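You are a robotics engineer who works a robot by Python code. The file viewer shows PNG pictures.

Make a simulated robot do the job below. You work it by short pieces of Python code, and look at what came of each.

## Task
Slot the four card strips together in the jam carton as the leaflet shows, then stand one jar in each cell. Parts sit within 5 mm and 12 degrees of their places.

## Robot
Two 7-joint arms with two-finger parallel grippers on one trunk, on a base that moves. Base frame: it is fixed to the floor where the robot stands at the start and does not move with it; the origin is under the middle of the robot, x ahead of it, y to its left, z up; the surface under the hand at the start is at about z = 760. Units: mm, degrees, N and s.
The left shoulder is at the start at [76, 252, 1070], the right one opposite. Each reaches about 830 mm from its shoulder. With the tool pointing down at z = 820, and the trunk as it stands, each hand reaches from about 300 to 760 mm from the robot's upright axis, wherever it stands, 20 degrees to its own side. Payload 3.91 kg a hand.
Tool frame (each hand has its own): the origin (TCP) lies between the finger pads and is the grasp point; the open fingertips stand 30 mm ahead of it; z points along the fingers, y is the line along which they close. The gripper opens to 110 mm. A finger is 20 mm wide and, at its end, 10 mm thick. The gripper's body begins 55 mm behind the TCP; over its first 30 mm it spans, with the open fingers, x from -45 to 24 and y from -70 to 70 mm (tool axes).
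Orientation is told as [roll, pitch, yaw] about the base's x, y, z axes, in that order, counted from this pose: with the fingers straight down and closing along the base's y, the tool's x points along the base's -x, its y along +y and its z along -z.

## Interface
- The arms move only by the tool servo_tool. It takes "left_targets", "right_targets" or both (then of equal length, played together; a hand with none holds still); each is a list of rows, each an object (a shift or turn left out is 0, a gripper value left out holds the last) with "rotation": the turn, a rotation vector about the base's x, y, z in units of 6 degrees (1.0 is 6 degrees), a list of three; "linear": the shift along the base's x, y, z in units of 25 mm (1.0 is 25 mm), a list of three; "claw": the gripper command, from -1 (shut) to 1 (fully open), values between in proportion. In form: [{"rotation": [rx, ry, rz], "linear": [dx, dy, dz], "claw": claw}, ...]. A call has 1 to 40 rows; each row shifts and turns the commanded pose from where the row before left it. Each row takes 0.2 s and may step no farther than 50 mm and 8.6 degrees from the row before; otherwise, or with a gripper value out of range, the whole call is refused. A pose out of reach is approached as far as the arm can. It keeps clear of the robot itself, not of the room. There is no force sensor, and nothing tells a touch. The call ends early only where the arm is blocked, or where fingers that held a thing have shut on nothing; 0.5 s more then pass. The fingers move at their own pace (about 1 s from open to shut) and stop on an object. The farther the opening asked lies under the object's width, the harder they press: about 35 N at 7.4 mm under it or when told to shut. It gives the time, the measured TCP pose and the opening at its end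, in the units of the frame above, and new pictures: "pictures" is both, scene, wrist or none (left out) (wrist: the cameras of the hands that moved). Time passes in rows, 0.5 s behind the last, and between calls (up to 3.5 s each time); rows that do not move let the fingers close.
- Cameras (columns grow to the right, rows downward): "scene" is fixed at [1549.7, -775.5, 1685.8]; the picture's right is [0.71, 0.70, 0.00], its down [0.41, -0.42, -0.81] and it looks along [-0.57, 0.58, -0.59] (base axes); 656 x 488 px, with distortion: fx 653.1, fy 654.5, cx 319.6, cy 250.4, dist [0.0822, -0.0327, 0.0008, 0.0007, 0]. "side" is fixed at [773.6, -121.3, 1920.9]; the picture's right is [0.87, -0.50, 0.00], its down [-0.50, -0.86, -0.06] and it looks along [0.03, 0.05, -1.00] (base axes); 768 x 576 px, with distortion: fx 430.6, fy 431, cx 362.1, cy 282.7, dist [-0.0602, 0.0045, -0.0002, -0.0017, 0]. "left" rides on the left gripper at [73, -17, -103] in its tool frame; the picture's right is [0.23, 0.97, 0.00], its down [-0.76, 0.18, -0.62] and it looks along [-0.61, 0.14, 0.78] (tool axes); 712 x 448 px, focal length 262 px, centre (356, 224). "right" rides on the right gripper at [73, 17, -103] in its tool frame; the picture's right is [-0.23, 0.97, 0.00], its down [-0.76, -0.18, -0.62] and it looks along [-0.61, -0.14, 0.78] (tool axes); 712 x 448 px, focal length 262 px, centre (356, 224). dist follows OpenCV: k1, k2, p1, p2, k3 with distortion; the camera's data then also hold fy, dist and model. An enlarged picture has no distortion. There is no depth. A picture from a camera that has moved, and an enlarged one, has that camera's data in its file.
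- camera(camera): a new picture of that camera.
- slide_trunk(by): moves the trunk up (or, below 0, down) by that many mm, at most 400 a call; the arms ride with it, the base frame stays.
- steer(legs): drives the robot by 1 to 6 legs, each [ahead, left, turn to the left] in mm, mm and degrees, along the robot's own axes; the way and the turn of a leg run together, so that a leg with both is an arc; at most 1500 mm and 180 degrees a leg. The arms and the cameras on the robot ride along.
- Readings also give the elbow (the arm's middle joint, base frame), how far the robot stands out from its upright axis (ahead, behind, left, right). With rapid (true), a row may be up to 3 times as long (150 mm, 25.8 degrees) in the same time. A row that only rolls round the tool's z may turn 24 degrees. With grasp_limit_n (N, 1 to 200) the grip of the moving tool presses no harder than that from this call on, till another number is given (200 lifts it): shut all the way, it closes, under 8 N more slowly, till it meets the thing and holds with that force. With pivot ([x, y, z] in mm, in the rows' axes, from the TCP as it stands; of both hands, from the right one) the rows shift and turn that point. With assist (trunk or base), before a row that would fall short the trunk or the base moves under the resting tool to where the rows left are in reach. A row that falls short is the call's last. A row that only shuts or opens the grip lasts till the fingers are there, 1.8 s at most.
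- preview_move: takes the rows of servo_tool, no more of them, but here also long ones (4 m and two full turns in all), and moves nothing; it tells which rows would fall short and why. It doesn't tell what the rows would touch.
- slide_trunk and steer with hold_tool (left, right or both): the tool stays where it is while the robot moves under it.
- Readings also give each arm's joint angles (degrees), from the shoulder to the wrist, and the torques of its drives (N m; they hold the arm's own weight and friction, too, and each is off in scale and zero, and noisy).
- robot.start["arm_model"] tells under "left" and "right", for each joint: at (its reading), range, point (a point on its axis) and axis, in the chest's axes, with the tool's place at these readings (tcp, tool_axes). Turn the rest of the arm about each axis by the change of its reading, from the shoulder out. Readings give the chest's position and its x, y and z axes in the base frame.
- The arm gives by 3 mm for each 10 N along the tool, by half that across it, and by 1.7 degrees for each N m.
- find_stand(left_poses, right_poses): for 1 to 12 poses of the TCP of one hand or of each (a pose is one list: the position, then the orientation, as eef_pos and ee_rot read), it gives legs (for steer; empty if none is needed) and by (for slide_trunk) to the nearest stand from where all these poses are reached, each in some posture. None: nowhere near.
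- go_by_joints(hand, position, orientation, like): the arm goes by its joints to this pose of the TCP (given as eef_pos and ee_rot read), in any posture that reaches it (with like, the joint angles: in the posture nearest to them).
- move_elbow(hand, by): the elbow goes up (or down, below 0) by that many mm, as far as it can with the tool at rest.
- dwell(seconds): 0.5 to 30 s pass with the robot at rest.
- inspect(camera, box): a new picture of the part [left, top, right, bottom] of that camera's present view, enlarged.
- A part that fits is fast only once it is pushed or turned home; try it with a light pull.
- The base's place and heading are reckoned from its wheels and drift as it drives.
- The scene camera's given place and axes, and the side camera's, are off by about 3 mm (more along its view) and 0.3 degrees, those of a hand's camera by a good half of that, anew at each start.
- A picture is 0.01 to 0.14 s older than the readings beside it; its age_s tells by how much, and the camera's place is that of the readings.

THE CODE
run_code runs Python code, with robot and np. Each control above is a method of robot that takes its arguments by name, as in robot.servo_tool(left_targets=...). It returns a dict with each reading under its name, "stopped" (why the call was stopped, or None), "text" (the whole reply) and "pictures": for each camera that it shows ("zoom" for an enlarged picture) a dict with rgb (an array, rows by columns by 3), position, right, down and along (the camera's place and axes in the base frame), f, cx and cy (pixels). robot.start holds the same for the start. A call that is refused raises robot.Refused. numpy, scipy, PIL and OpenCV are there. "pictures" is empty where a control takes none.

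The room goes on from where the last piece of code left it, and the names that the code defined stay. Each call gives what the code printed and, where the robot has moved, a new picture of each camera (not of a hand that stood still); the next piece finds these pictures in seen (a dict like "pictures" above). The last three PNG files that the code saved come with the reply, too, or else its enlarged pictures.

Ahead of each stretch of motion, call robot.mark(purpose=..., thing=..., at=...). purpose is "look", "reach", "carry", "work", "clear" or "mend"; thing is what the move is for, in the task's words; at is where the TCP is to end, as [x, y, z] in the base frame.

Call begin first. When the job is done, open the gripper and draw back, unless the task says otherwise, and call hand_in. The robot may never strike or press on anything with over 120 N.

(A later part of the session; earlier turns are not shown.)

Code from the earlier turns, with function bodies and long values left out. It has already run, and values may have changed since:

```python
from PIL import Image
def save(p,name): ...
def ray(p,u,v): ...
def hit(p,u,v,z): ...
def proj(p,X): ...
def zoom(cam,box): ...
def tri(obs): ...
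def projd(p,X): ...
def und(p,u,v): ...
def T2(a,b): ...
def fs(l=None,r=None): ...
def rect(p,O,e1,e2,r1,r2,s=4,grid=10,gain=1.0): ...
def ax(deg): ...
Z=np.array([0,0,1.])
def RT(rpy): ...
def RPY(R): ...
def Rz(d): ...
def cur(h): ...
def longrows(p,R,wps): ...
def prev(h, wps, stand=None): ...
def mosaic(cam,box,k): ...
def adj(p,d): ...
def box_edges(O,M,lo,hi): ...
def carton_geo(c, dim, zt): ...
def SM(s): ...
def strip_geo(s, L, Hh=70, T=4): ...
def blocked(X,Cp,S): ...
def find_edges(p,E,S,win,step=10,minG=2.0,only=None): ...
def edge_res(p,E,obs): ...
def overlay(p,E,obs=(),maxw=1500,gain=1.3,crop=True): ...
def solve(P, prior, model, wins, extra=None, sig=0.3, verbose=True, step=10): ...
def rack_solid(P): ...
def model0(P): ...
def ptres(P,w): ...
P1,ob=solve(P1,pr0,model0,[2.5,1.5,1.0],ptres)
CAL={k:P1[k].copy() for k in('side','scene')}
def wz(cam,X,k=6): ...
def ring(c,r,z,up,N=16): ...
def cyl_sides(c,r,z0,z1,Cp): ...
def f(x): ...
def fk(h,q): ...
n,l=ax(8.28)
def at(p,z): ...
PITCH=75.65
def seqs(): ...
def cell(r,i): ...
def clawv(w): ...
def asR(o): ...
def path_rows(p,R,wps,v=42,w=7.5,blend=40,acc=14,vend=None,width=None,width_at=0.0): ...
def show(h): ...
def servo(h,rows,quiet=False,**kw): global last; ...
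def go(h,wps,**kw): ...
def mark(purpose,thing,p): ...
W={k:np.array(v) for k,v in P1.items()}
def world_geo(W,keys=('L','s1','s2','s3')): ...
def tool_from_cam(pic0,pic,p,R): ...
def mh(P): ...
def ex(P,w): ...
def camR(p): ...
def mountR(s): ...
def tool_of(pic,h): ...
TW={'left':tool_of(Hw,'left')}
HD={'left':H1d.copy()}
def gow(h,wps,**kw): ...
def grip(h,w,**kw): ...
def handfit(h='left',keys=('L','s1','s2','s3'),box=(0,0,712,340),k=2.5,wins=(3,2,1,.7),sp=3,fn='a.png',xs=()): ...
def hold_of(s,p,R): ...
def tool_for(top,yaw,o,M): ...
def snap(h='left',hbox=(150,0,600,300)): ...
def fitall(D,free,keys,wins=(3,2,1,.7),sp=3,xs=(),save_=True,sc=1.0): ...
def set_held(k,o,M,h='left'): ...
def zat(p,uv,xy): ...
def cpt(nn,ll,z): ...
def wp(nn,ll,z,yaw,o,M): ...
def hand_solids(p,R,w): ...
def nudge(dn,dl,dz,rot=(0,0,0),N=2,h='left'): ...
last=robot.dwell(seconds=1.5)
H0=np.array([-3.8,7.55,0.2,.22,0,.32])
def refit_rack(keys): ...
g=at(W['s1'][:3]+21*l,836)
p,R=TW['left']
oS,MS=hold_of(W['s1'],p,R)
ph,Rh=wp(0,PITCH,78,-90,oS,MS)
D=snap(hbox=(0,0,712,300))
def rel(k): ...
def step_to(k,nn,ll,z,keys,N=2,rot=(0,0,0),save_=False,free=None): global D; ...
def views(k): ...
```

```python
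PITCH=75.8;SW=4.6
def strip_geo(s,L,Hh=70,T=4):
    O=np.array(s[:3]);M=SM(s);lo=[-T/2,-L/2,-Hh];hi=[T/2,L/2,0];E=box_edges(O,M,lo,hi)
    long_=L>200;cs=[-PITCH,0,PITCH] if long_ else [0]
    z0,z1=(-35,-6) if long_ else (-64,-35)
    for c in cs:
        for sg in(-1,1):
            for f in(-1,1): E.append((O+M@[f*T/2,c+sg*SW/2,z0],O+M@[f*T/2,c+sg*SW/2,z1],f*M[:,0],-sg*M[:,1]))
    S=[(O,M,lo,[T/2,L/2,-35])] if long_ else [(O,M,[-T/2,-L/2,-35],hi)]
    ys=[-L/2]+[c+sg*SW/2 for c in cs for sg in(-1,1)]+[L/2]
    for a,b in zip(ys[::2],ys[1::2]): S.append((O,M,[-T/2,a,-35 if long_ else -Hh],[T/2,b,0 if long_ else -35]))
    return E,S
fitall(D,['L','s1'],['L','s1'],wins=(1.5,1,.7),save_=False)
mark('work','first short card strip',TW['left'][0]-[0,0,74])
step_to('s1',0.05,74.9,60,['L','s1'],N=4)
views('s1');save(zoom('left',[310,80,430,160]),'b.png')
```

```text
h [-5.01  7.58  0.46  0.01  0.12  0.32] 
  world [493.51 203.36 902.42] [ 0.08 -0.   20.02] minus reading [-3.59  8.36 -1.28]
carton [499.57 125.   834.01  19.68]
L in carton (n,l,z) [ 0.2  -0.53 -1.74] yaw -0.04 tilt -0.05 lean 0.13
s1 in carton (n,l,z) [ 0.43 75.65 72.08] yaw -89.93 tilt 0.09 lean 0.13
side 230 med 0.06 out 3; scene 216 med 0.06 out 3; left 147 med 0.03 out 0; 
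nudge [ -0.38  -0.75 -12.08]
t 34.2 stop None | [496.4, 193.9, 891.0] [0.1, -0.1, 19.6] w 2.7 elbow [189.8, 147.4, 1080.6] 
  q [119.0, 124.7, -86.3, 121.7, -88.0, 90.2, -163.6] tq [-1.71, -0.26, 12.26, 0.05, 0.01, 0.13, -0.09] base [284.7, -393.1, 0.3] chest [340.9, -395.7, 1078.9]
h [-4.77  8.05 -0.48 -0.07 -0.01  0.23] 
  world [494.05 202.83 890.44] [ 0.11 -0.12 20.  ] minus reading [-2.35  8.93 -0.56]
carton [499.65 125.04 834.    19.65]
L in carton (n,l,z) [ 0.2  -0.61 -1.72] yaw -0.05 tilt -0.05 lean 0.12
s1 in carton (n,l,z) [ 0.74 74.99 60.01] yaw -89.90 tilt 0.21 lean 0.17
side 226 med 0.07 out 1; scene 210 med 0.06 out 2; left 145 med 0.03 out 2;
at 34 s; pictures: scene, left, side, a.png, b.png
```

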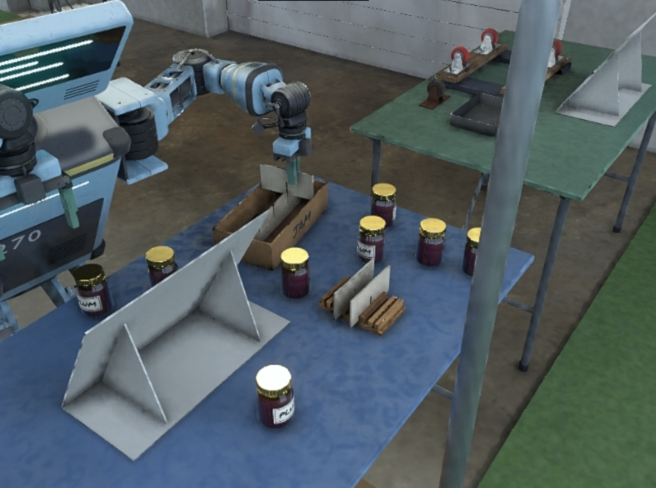

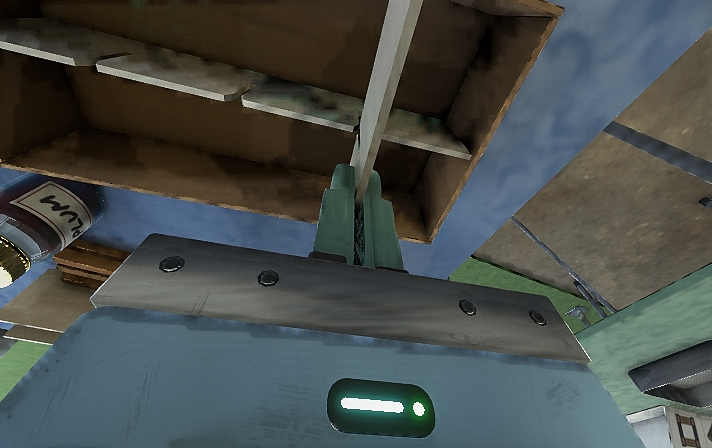

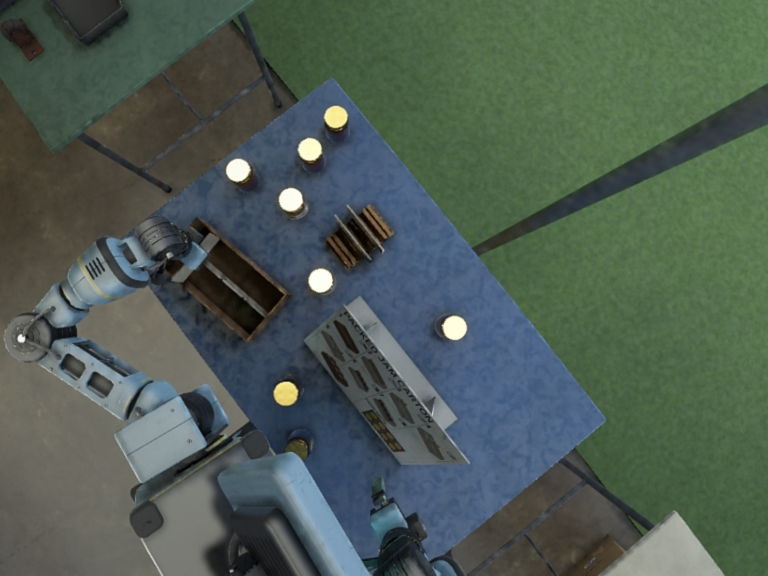

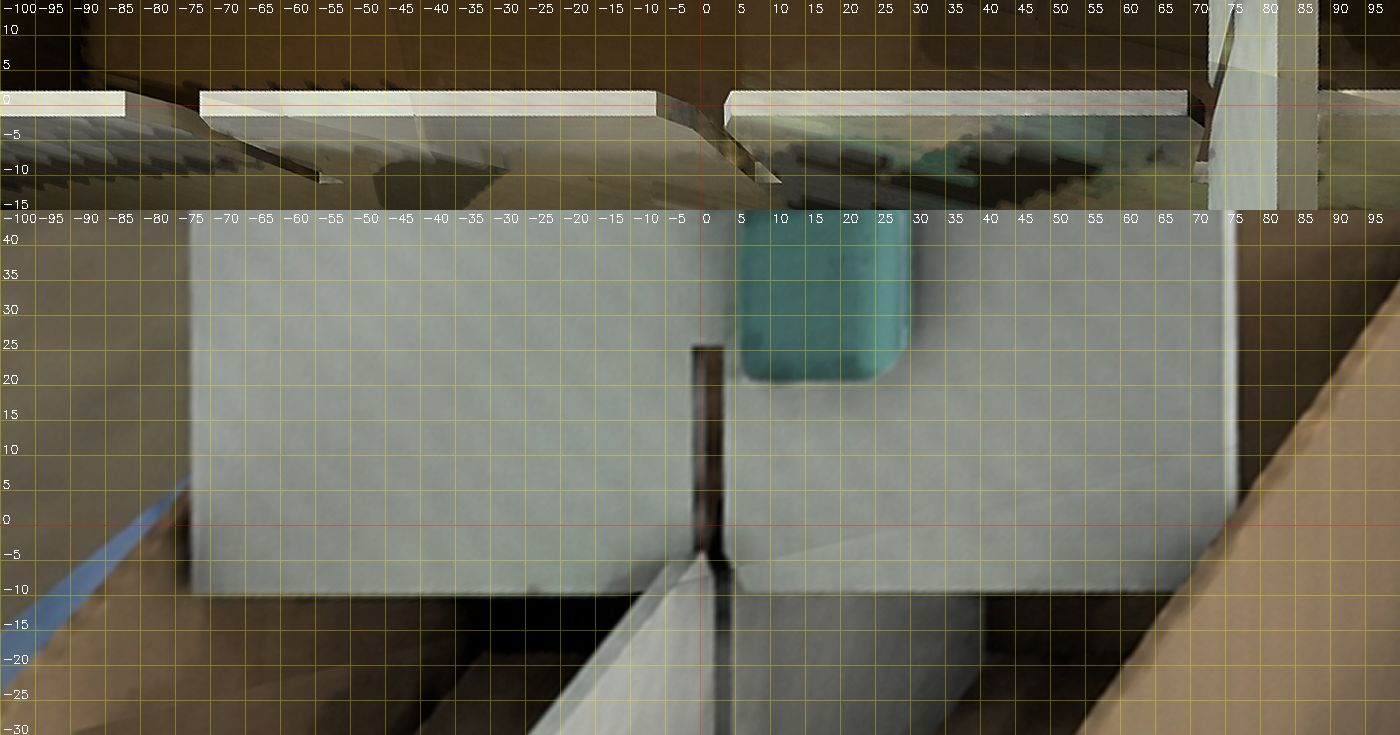

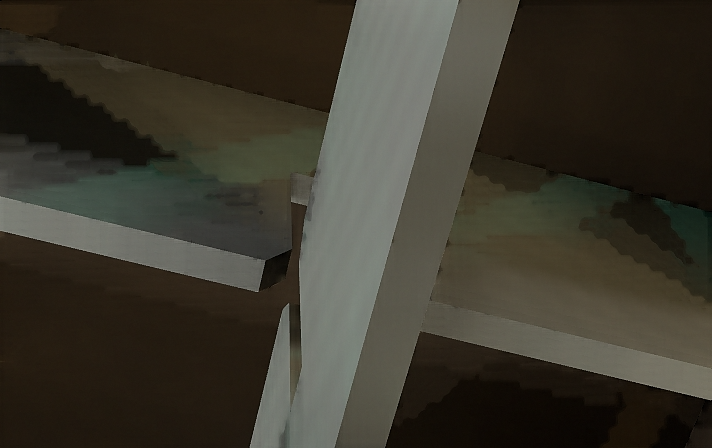

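```python
step_to('s1',-0.5,74.9,36,['L','s1'],N=5,rot=(0,0.2,0))
r=rel('s1')
if abs(r[2]-36)<1 and abs(W['s1'][4])<0.8:
    step_to('s1',-0.2,75.2,10,['L','s1'],N=5,rot=(0,0,0))
views('s1')
```

```text
nudge [ -1.24  -0.09 -24.01]
t 35.5 stop None | [495.7, 193.5, 868.1] [0.1, -0.1, 19.6] w 2.7 elbow [190.0, 144.0, 1081.2] 
  q [118.0, 124.7, -90.3, 122.0, -90.1, 85.9, -163.5] tq [-1.51, 0.33, 11.61, 0.38, -0.13, -0.04, -0.13] base [284.7, -393.1, 0.3] chest [341.0, -395.7, 1078.8]
h [-2.25  9.43 -2.76  0.6   0.37  0.49] 
  world [496.72 204.64 863.82] [ 0.75 -0.01 20.09] minus reading [ 1.02 11.14 -4.28]
carton [499.67 125.02 834.01  19.65]
L in carton (n,l,z) [ 0.11 -0.1  -2.07] yaw -0.09 tilt 0.26 lean 0.15
s1 in carton (n,l,z) [-0.65 75.12 36.16] yaw -89.92 tilt 0.09 lean 0.14
side 220 med 0.06 out 2; scene 202 med 0.06 out 4; left 72 med 0.06 out 4; 
nudge [  0.45   0.08 -26.16]
t 37.0 stop None | [496.3, 193.9, 841.6] [0.1, 0.0, 19.6] w 2.7 elbow [196.6, 147.5, 1076.1] 
  q [118.3, 124.2, -95.5, 121.5, -92.9, 81.8, -163.3] tq [-1.25, 0.23, 11.37, 1.16, -0.1, -0.09, -0.05] base [284.7, -393.1, 0.3] chest [342.8, -395.0, 1080.2]
h [-4.76  8.28  0.85 -0.03 -0.02  0.36] 
  world [492.12 202.67 839.46] [ 0.08 -0.03 20.02] minus reading [-4.18  8.77 -2.14]
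carton [499.24 124.96 834.01  19.76]
L in carton (n,l,z) [ 0.05 -0.   -1.85] yaw 0.02 tilt -0.08 lean 0.14
s1 in carton (n,l,z) [-0.2  75.33  9.46] yaw -90.00 tilt 0.06 lean 0.21
side 216 med 0.07 out 3; scene 192 med 0.05 out 2; left 100 med 0.04 out 0;
at 37 s; pictures: scene, left, side, a.png
```

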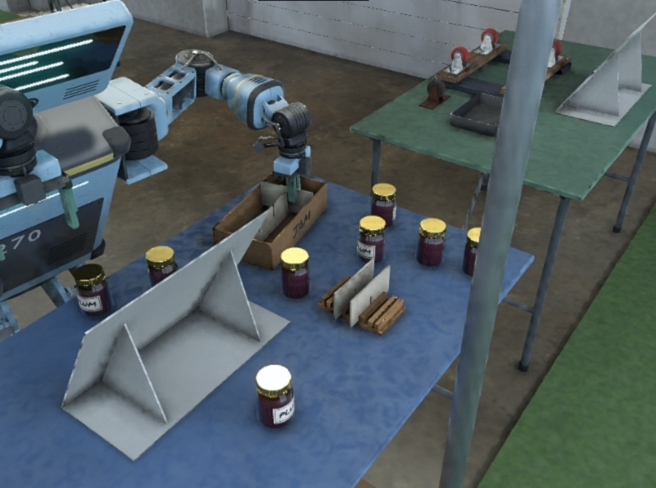

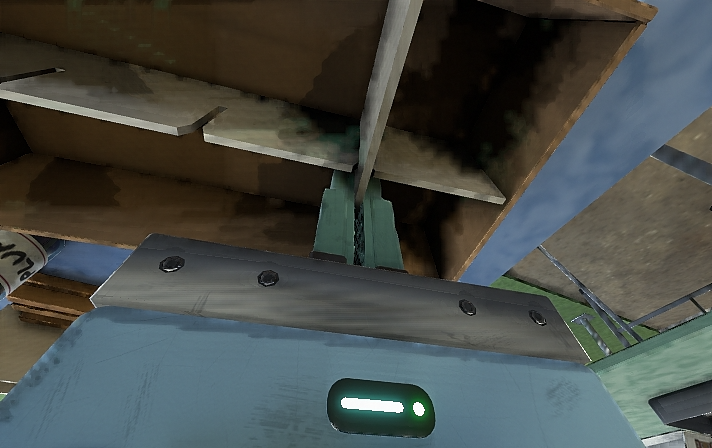

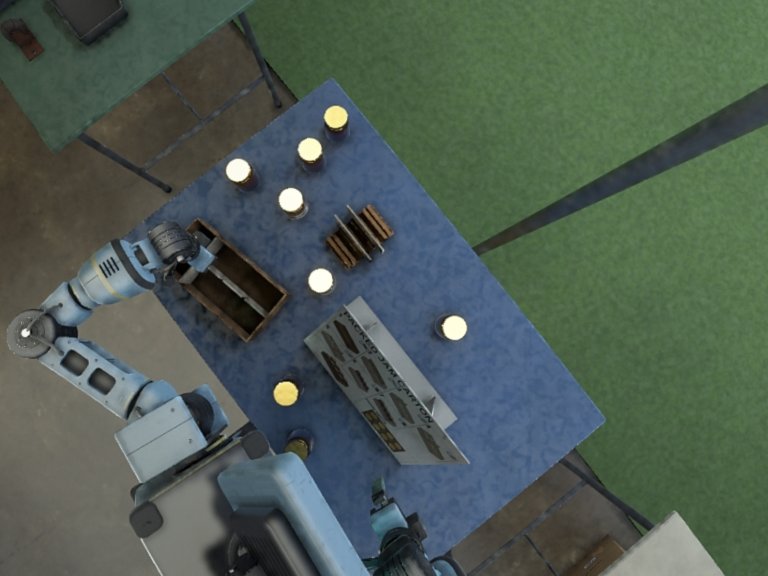

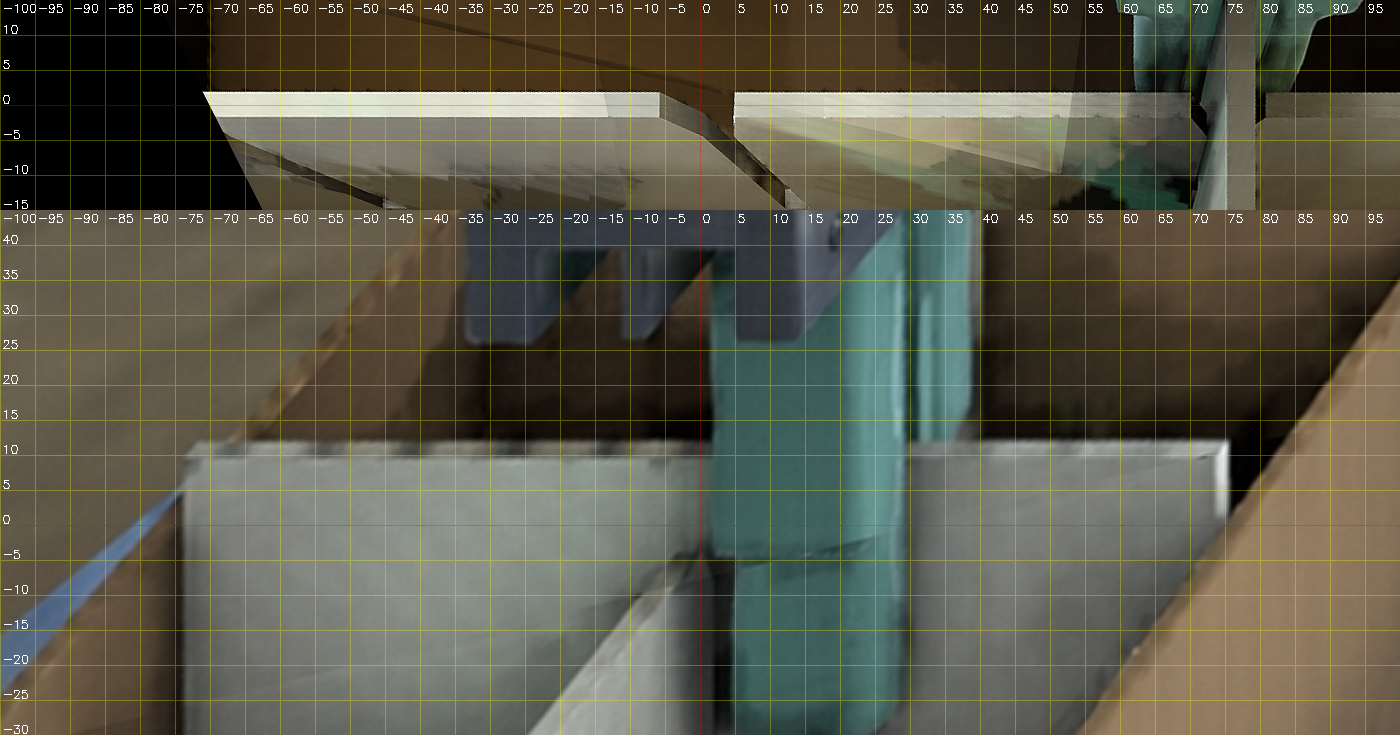

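```python
nudge(0.1,0.2,-13.0,N=4);W['s1'][2]-=11.3;HD['left']=H0.copy()
D=snap(hbox=(0,0,712,290));fitall(D,['L','s1'],['L','s1'],wins=(2.5,1.5,1,.7),save_=False,sp=1.5)
views('s1');Image.fromarray(D['scene']['rgb']).save('b.png')
```

```text
t 38.1 stop None | [496.2, 195.5, 830.6] [0.1, 0.0, 19.6] w 2.7 elbow [197.1, 148.8, 1076.1] 
  q [117.8, 123.6, -97.4, 120.9, -93.8, 79.7, -163.2] tq [-1.83, -0.6, 9.92, 0.66, -0.18, -0.31, 0.01] base [284.7, -393.1, 0.3] chest [342.8, -395.3, 1080.2]
h [-5.12  8.33  0.19 -0.09 -0.02  0.3 ] 
  world [492.94 203.58 828.27] [ 0.08 -0.02 20.  ] minus reading [-3.26  8.08 -2.33]
carton [499.27 124.98 834.    19.75]
L in carton (n,l,z) [ 0.16  0.01 -1.88] yaw -0.01 tilt -0.05 lean 0.14
s1 in carton (n,l,z) [ 0.8  75.85 -1.57] yaw -90.05 tilt 0.04 lean 0.23
side 209 med 0.07 out 3; scene 187 med 0.05 out 3; left 95 med 0.03 out 0;
at 38 s; pictures: scene, left, side, a.png, b.png
```

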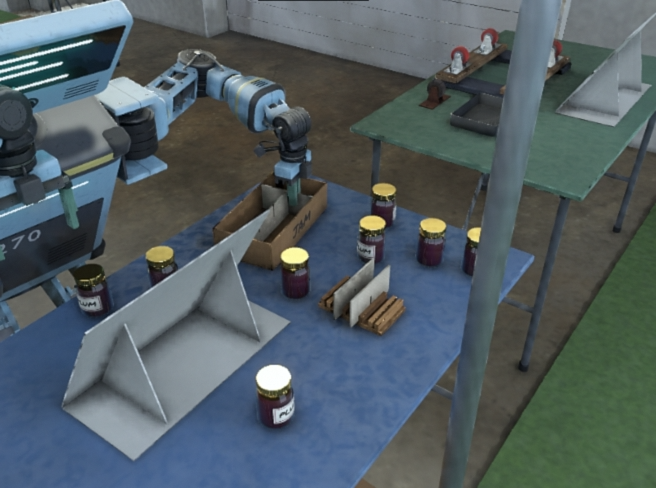

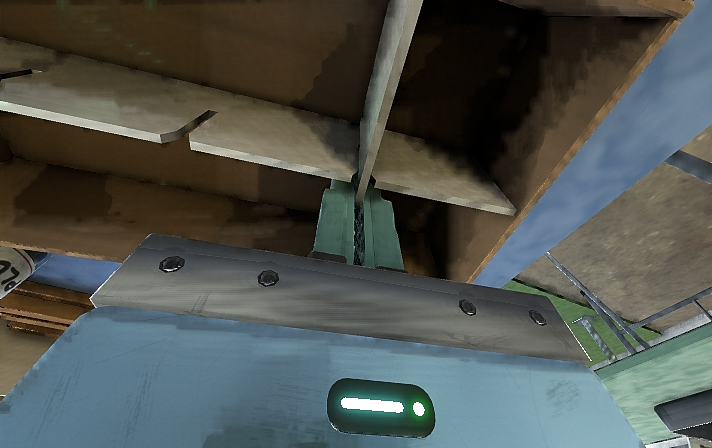

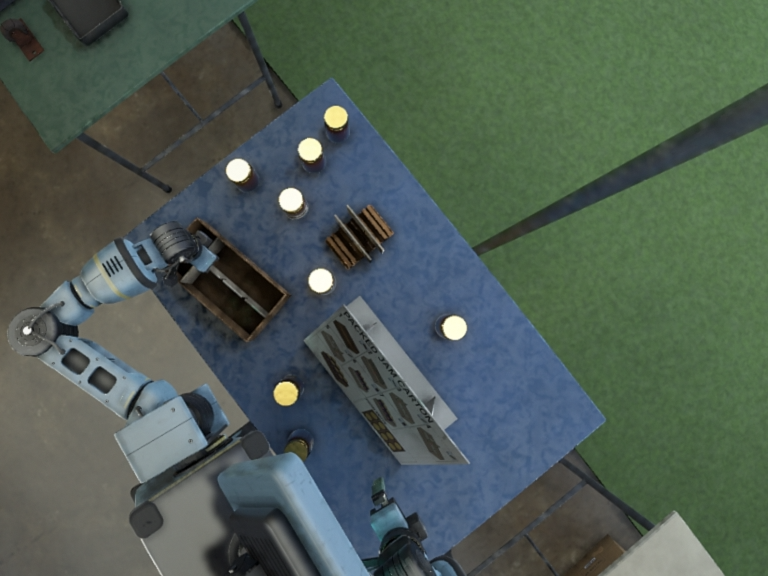

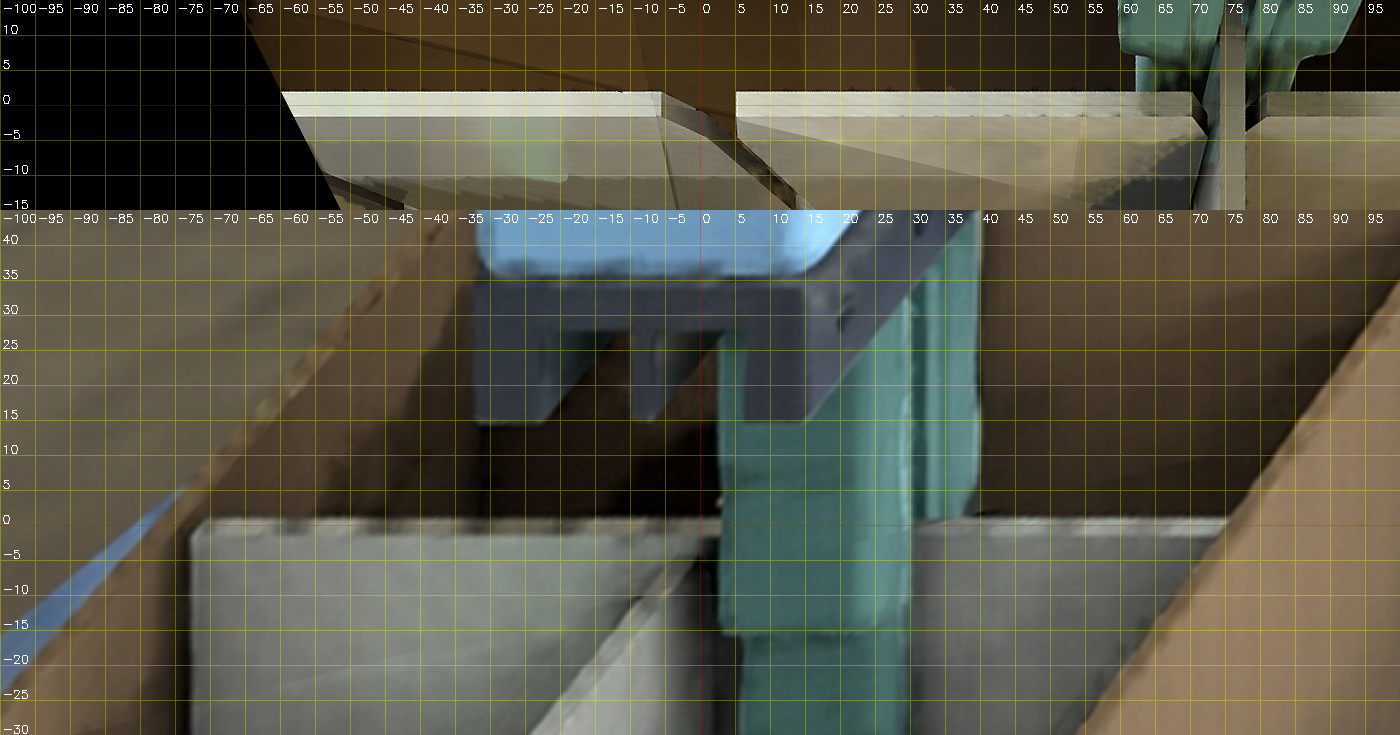

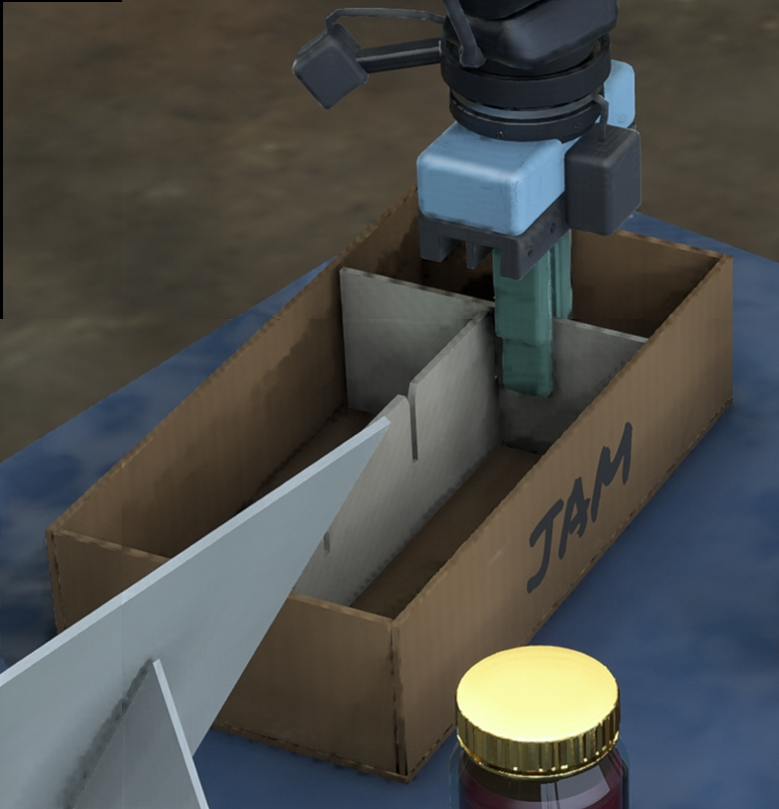

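```python
nudge(-0.4,0,-4,N=2);HD['left']=H0.copy()
D=snap(hbox=(0,0,712,290));fitall(D,['L','s1'],['L','s1'],wins=(2.5,1.5,1,.7),save_=False,sp=1.5)
nudge(0,0,8.5,N=3);HD['left']=H0.copy();W['s1'][2]+=2.5
D=snap(hbox=(0,0,712,290));fitall(D,['L','s1'],['L','s1'],wins=(3,2.5,1.5,1,.7),save_=False,sp=2)
views('s1');Image.fromarray(D['scene']['rgb']).save('b.png')
```

```text
t 38.8 stop None | [496.3, 195.1, 830.5] [0.4, 0.0, 19.6] w 2.7 elbow [197.1, 148.8, 1076.1] 
  q [117.6, 123.5, -97.4, 121.0, -93.9, 79.6, -162.9] tq [-3.15, -0.68, 4.38, 1.42, 0.29, -0.3, -0.06] base [284.7, -393.1, 0.3] chest [342.4, -396.3, 1080.0]
h [-4.94  8.44  0.08  0.02 -0.05  0.4 ] 
  world [493.05 203.18 828.24] [ 0.34 -0.02 20.03] minus reading [-3.25  8.08 -2.26]
carton [499.28 124.96 833.98  19.75]
L in carton (n,l,z) [ 0.16  0.1  -1.88] yaw -0.01 tilt -0.09 lean 0.16
s1 in carton (n,l,z) [ 0.84 75.43 -1.63] yaw -90.01 tilt 0.05 lean 0.57
side 208 med 0.08 out 2; scene 186 med 0.05 out 2; left 95 med 0.03 out 0; 
t 39.9 stop None | [495.5, 193.6, 832.8] [0.1, 0.0, 19.6] w 2.7 elbow [195.5, 149.1, 1077.9] 
  q [117.4, 123.9, -96.7, 121.3, -93.4, 79.8, -163.1] tq [-1.88, 0.01, 12.25, 0.57, -0.01, 0.21, -0.07] base [284.7, -393.1, 0.3] chest [341.6, -394.4, 1080.5]
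h [-5.51  6.87 -1.2   0.03 -0.02  0.32] 
  world [492.26 202.51 830.34] [ 0.06 -0.07 20.  ] minus reading [-3.24  8.91 -2.46]
carton [499.26 124.93 833.98  19.75]
L in carton (n,l,z) [ 0.19  0.04 -1.84] yaw -0.03 tilt -0.04 lean 0.15
s1 in carton (n,l,z) [-0.17 75.16  0.42] yaw -89.98 tilt 0.11 lean 0.30
side 211 med 0.07 out 3; scene 190 med 0.05 out 2; left 94 med 0.03 out 0;
at 40 s; pictures: scene, side, a.png, b.png
```

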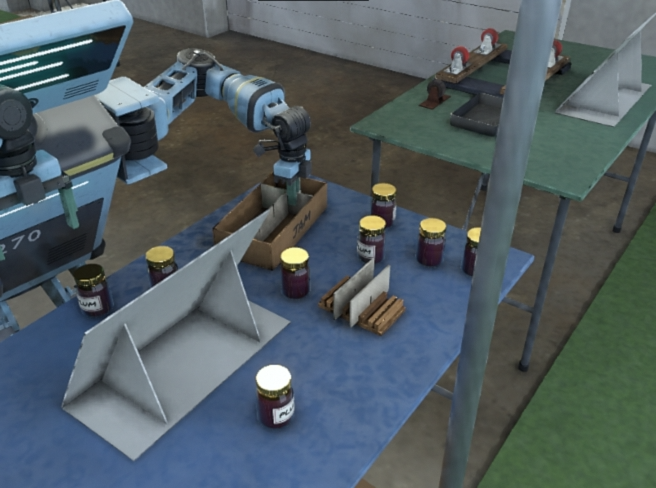

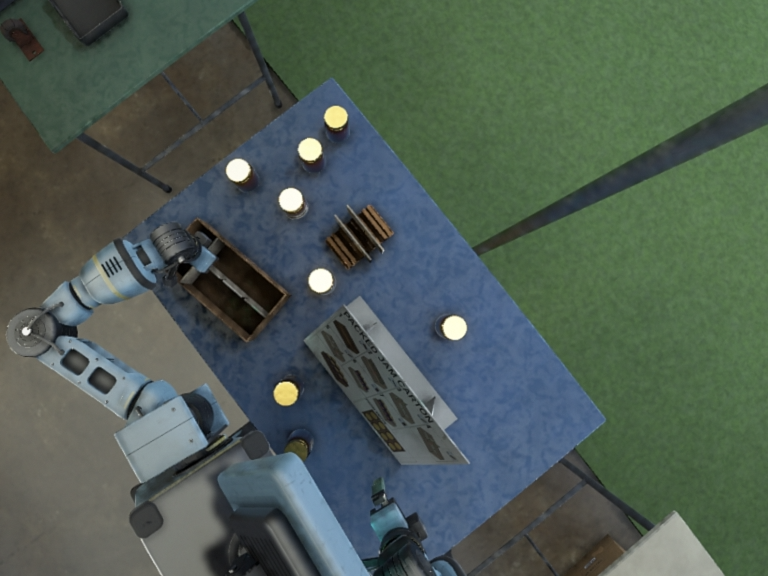

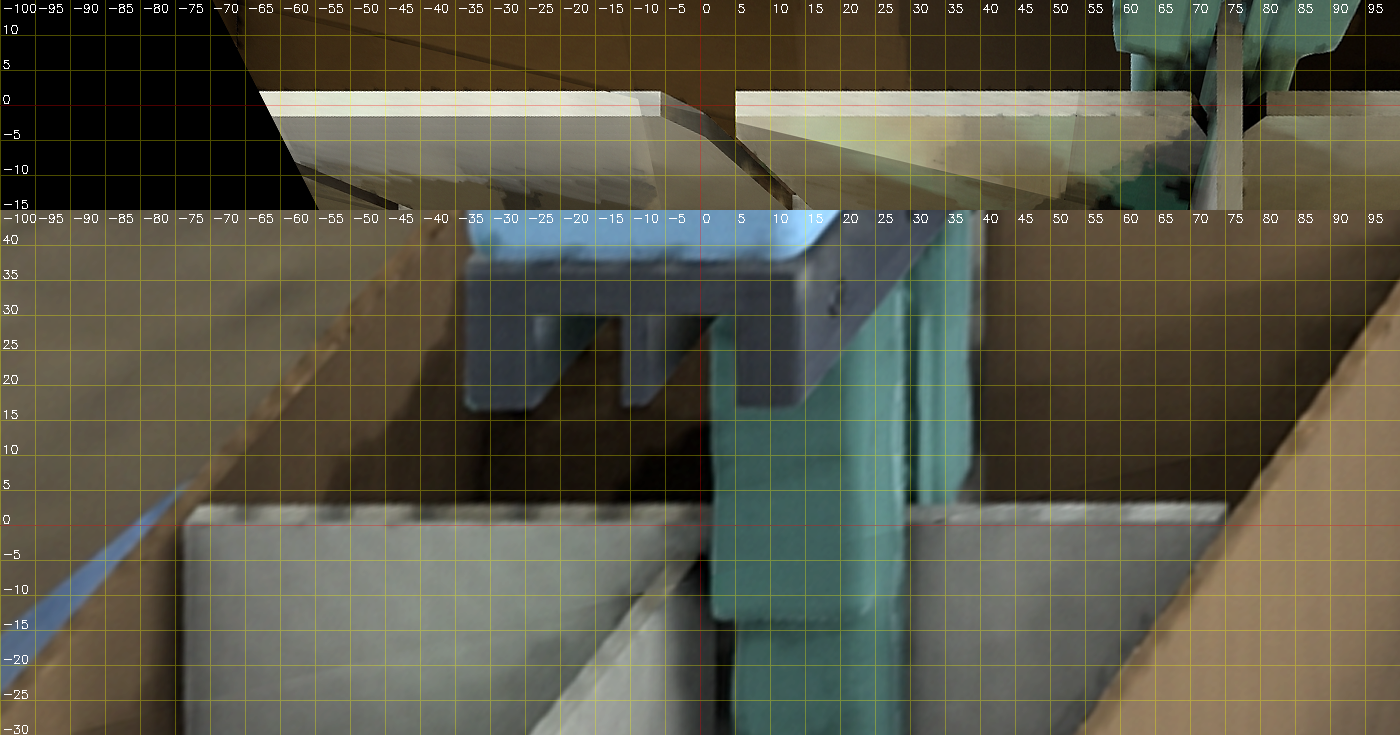

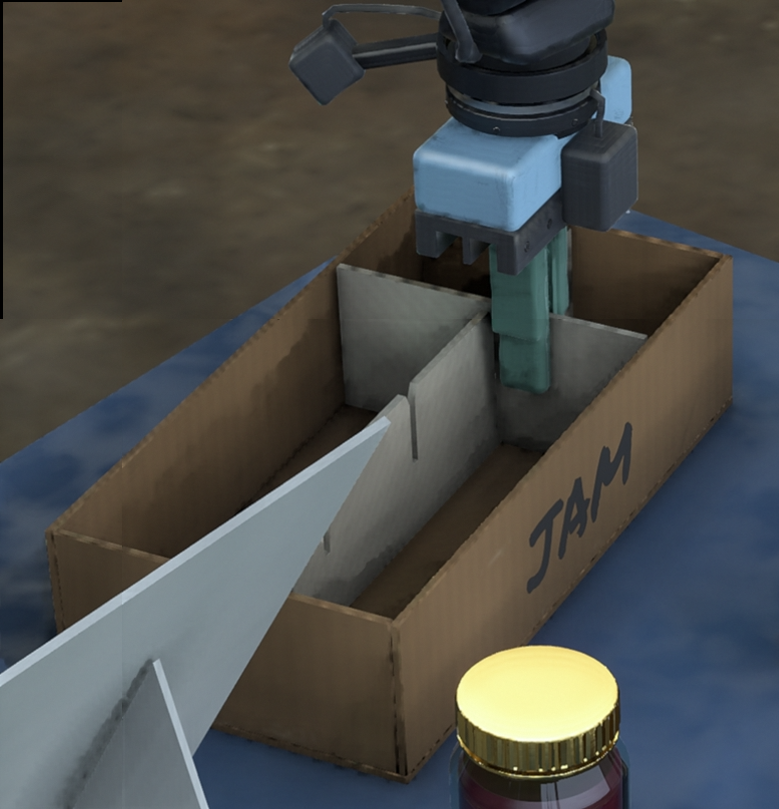

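```python
HEAD=0.32
def gow(h,wps,**kw):
    p,R=TW[h];rows=path_rows(p,R,wps,**kw);M=Rz(-HEAD)
    for r in rows:
        r['linear']=[float(x) for x in M@r['linear']];r['rotation']=[float(x) for x in M@r['rotation']]
    try: servo(h,rows)
    finally:
        pic=robot.camera(camera=h)['pictures'][h];TW[h]=tool_of(adj(pic,HD[h]),h)
    print('  world',TW[h][0],RPY(TW[h][1]),'err',TW[h][0]-wps[-1][0])
nudge(0,0.2,-2.8,N=2)
p,R=TW['left'];mark('clear','first short card strip',at(p,905))
servo('left',[{'claw':clawv(26)}],quiet=True)
refit_rack(['s2','s3'])
g=at(W['s2'][:3]+21*l,836);HD['left']=H0.copy()
mark('reach','second short card strip',g)
gow('left',[(at(p,875),R),(at(p,915),R),(at(g,915),98.45),(at(g,850),98.45)],v=40,blend=[0,20,30],acc=10,vend=8)
Hp=handfit(keys=('s2','s3'),box=(60,0,712,340)); print((TW['left'][0]-g)@n,(TW['left'][0]-g)@l)
W['s1'][2]-=2
D=snap(None);fitall(D,['L','s1'],['L','s1'],wins=(2,1.5,1,.7),save_=False)
```

```text
t 40.5 stop None | [495.7, 194.2, 831.1] [0.1, 0.0, 19.6] w 2.7 elbow [195.2, 147.3, 1074.9] 
  q [118.3, 123.8, -97.5, 121.2, -93.8, 80.0, -163.1] tq [-1.25, 0.36, 11.56, 0.88, -0.24, 0.14, -0.08] base [284.7, -393.1, 0.3] chest [341.6, -394.3, 1080.6]
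s2 [841.71  47.24 840.48   8.4   -0.    -0.03] moved [ 0.37  0.05 -0.14]
s3 [881.2   53.14 840.35   8.39  -0.01  -0.07] moved [ 0.27  0.4  -0.28]
t 45.4 stop None | [841.5, 58.2, 851.6] [0.1, 0.2, 97.9] w 25.6 elbow [543.1, 132.2, 1041.5] 
  q [111.7, 60.7, -79.5, 81.2, -94.9, 90.7, -62.5] tq [12.19, 0.76, 12.78, 1.43, -0.13, -0.06, -0.08] base [284.7, -393.1, 0.3] chest [342.0, -394.2, 1078.7]
  world [838.68  67.98 851.05] [-0.12  0.04 98.21] err [-0.   -0.04  1.05]
h [-3.95  7.19  0.29  0.25  0.03  0.33] +- [0.15 0.68 0.3  0.12 0.06 0.07]
left 60 med 0.05 out 0; 
  world [838.47  67.66 851.2 ] [-0.09  0.   98.21] minus reading [-3.03  9.46 -0.4 ]
-0.26647927318107234 -0.32027509143272537
carton [499.21 124.96 833.98  19.73]
L in carton (n,l,z) [ 0.16  0.05 -2.06] yaw -0.01 tilt 0.09 lean 0.19
s1 in carton (n,l,z) [ 1.18 73.97 -0.64] yaw -89.39 tilt -0.31 lean 0.57
side 207 med 0.12 out 25; scene 205 med 0.05 out 2;
at 45 s; pictures: scene, left, side, a.png
```

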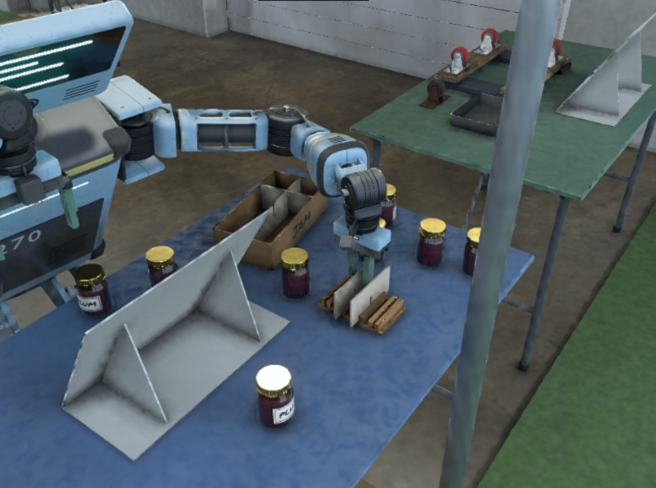

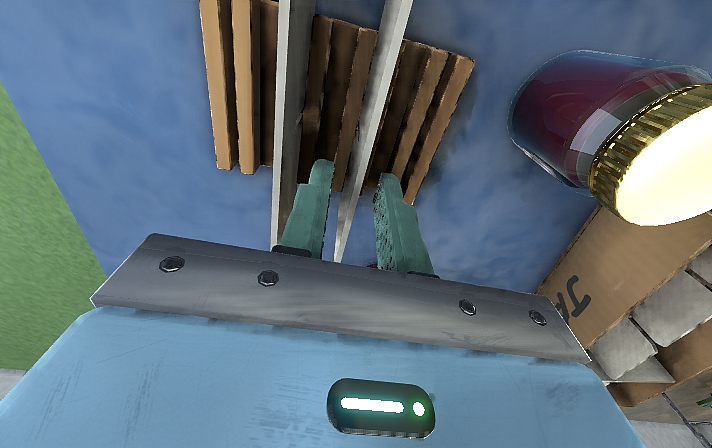

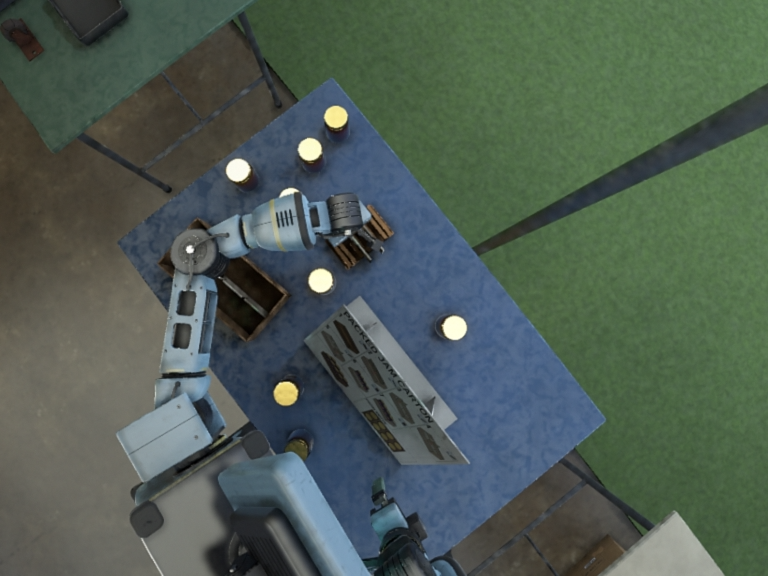

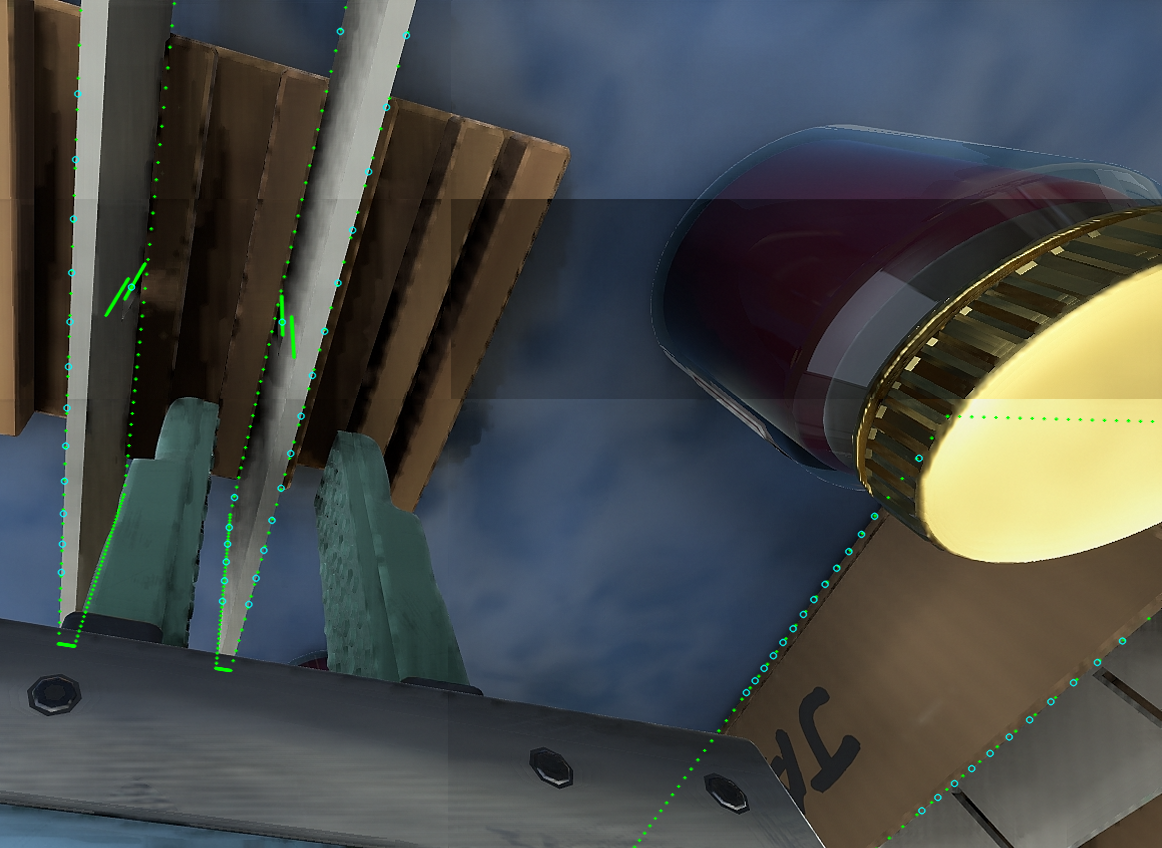

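```python
def fetch(k,ll,name,keys):
    global D
    gow('left',[(g-0.3*n,98.4)],v=10,acc=5)
    grip('left',0)
    p,R=TW['left'];oS,MS=hold_of(W[k],p,R);print(oS);oS[1]=-0.45
    assert 1<last['left_gripper_width']<5
    ph,Rh=wp(0,ll,77,-90,oS,MS)
    mark('carry',name,ph-[0,0,79]);HD['left']=H0.copy()
    gow('left',[(at(p,948),R),(at(ph,945),Rh),(ph,Rh)],v=38,blend=[25,18],acc=10,vend=6)
    set_held(k,oS,MS);D=snap(hbox=(0,0,712,300));fitall(D,keys,keys,wins=(4,3,2,1,.7))
W['s1']=np.r_[cpt(0.2,75.4,-1.7),W['c'][3]-90,0,0.2];W['L']=np.r_[cpt(0.15,0,-1.85),W['c'][3],-0.05,0.14]
fetch('s2',-0.3,'second short card strip',['L','s1','s2'])
```

```text
t 46.6 stop None | [842.4, 56.9, 836.9] [-0.1, 0.2, 98.3] w 25.6 elbow [543.6, 132.3, 1033.7] 
  q [110.1, 60.6, -79.8, 81.0, -95.4, 88.9, -62.0] tq [12.1, 1.46, 12.74, 1.07, -0.15, -0.07, -0.07] base [284.7, -393.1, 0.3] chest [342.0, -394.2, 1078.7]
  world [838.47  67.11 835.18] [-0.11  0.01 98.73] err [ 0.08 -0.86 -0.82]
t 47.1 stop None | [842.4, 56.9, 837.0] [-0.1, 0.3, 98.3] w 2.9 elbow [543.6, 132.3, 1033.7] 
  q [110.1, 60.6, -79.8, 81.0, -95.4, 88.9, -62.1] tq [12.51, 1.3, 12.25, 1.41, -0.04, -0.02, -0.08] base [284.7, -393.1, 0.3] chest [342.0, -394.2, 1078.7]
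  world [838.49  67.07 835.25] [-0.1   0.04 98.7 ]
[20.1  -0.19 -5.22]
t 51.4 stop None | [521.3, 124.6, 908.2] [0.1, 0.4, 19.4] w 2.9 elbow [215.5, 156.9, 1076.7] 
  q [121.0, 119.6, -83.8, 132.0, -85.9, 94.2, -148.3] tq [-0.31, -0.96, 11.22, 0.32, -0.17, -0.03, -0.04] base [284.7, -393.1, 0.3] chest [342.2, -395.6, 1081.4]
  world [521.26 134.38 904.72] [ 0.27  0.3  19.78] err [ 3.22  2.4  -1.03]
h [-6.03  7.17  2.2   0.06  0.03  0.3 ] 
  world [519.   133.7  906.59] [ 0.13  0.38 19.76] minus reading [-2.3   9.1  -1.61]
carton [499.27 124.89 834.01  19.76]
L in carton (n,l,z) [ 0.36 -0.18 -1.53] yaw -0.12 tilt 0.01 lean 0.08
s1 in carton (n,l,z) [-0.02 75.37 -1.48] yaw -90.03 tilt -0.06 lean 0.09
s2 in carton (n,l,z) [ 0.6   1.41 77.79] yaw -90.24 tilt 0.21 lean 0.19
side 204 med 0.09 out 5; scene 206 med 0.05 out 5; left 209 med 0.05 out 0;
at 51 s; pictures: scene, left, side, a.png, b.png, c.png
```

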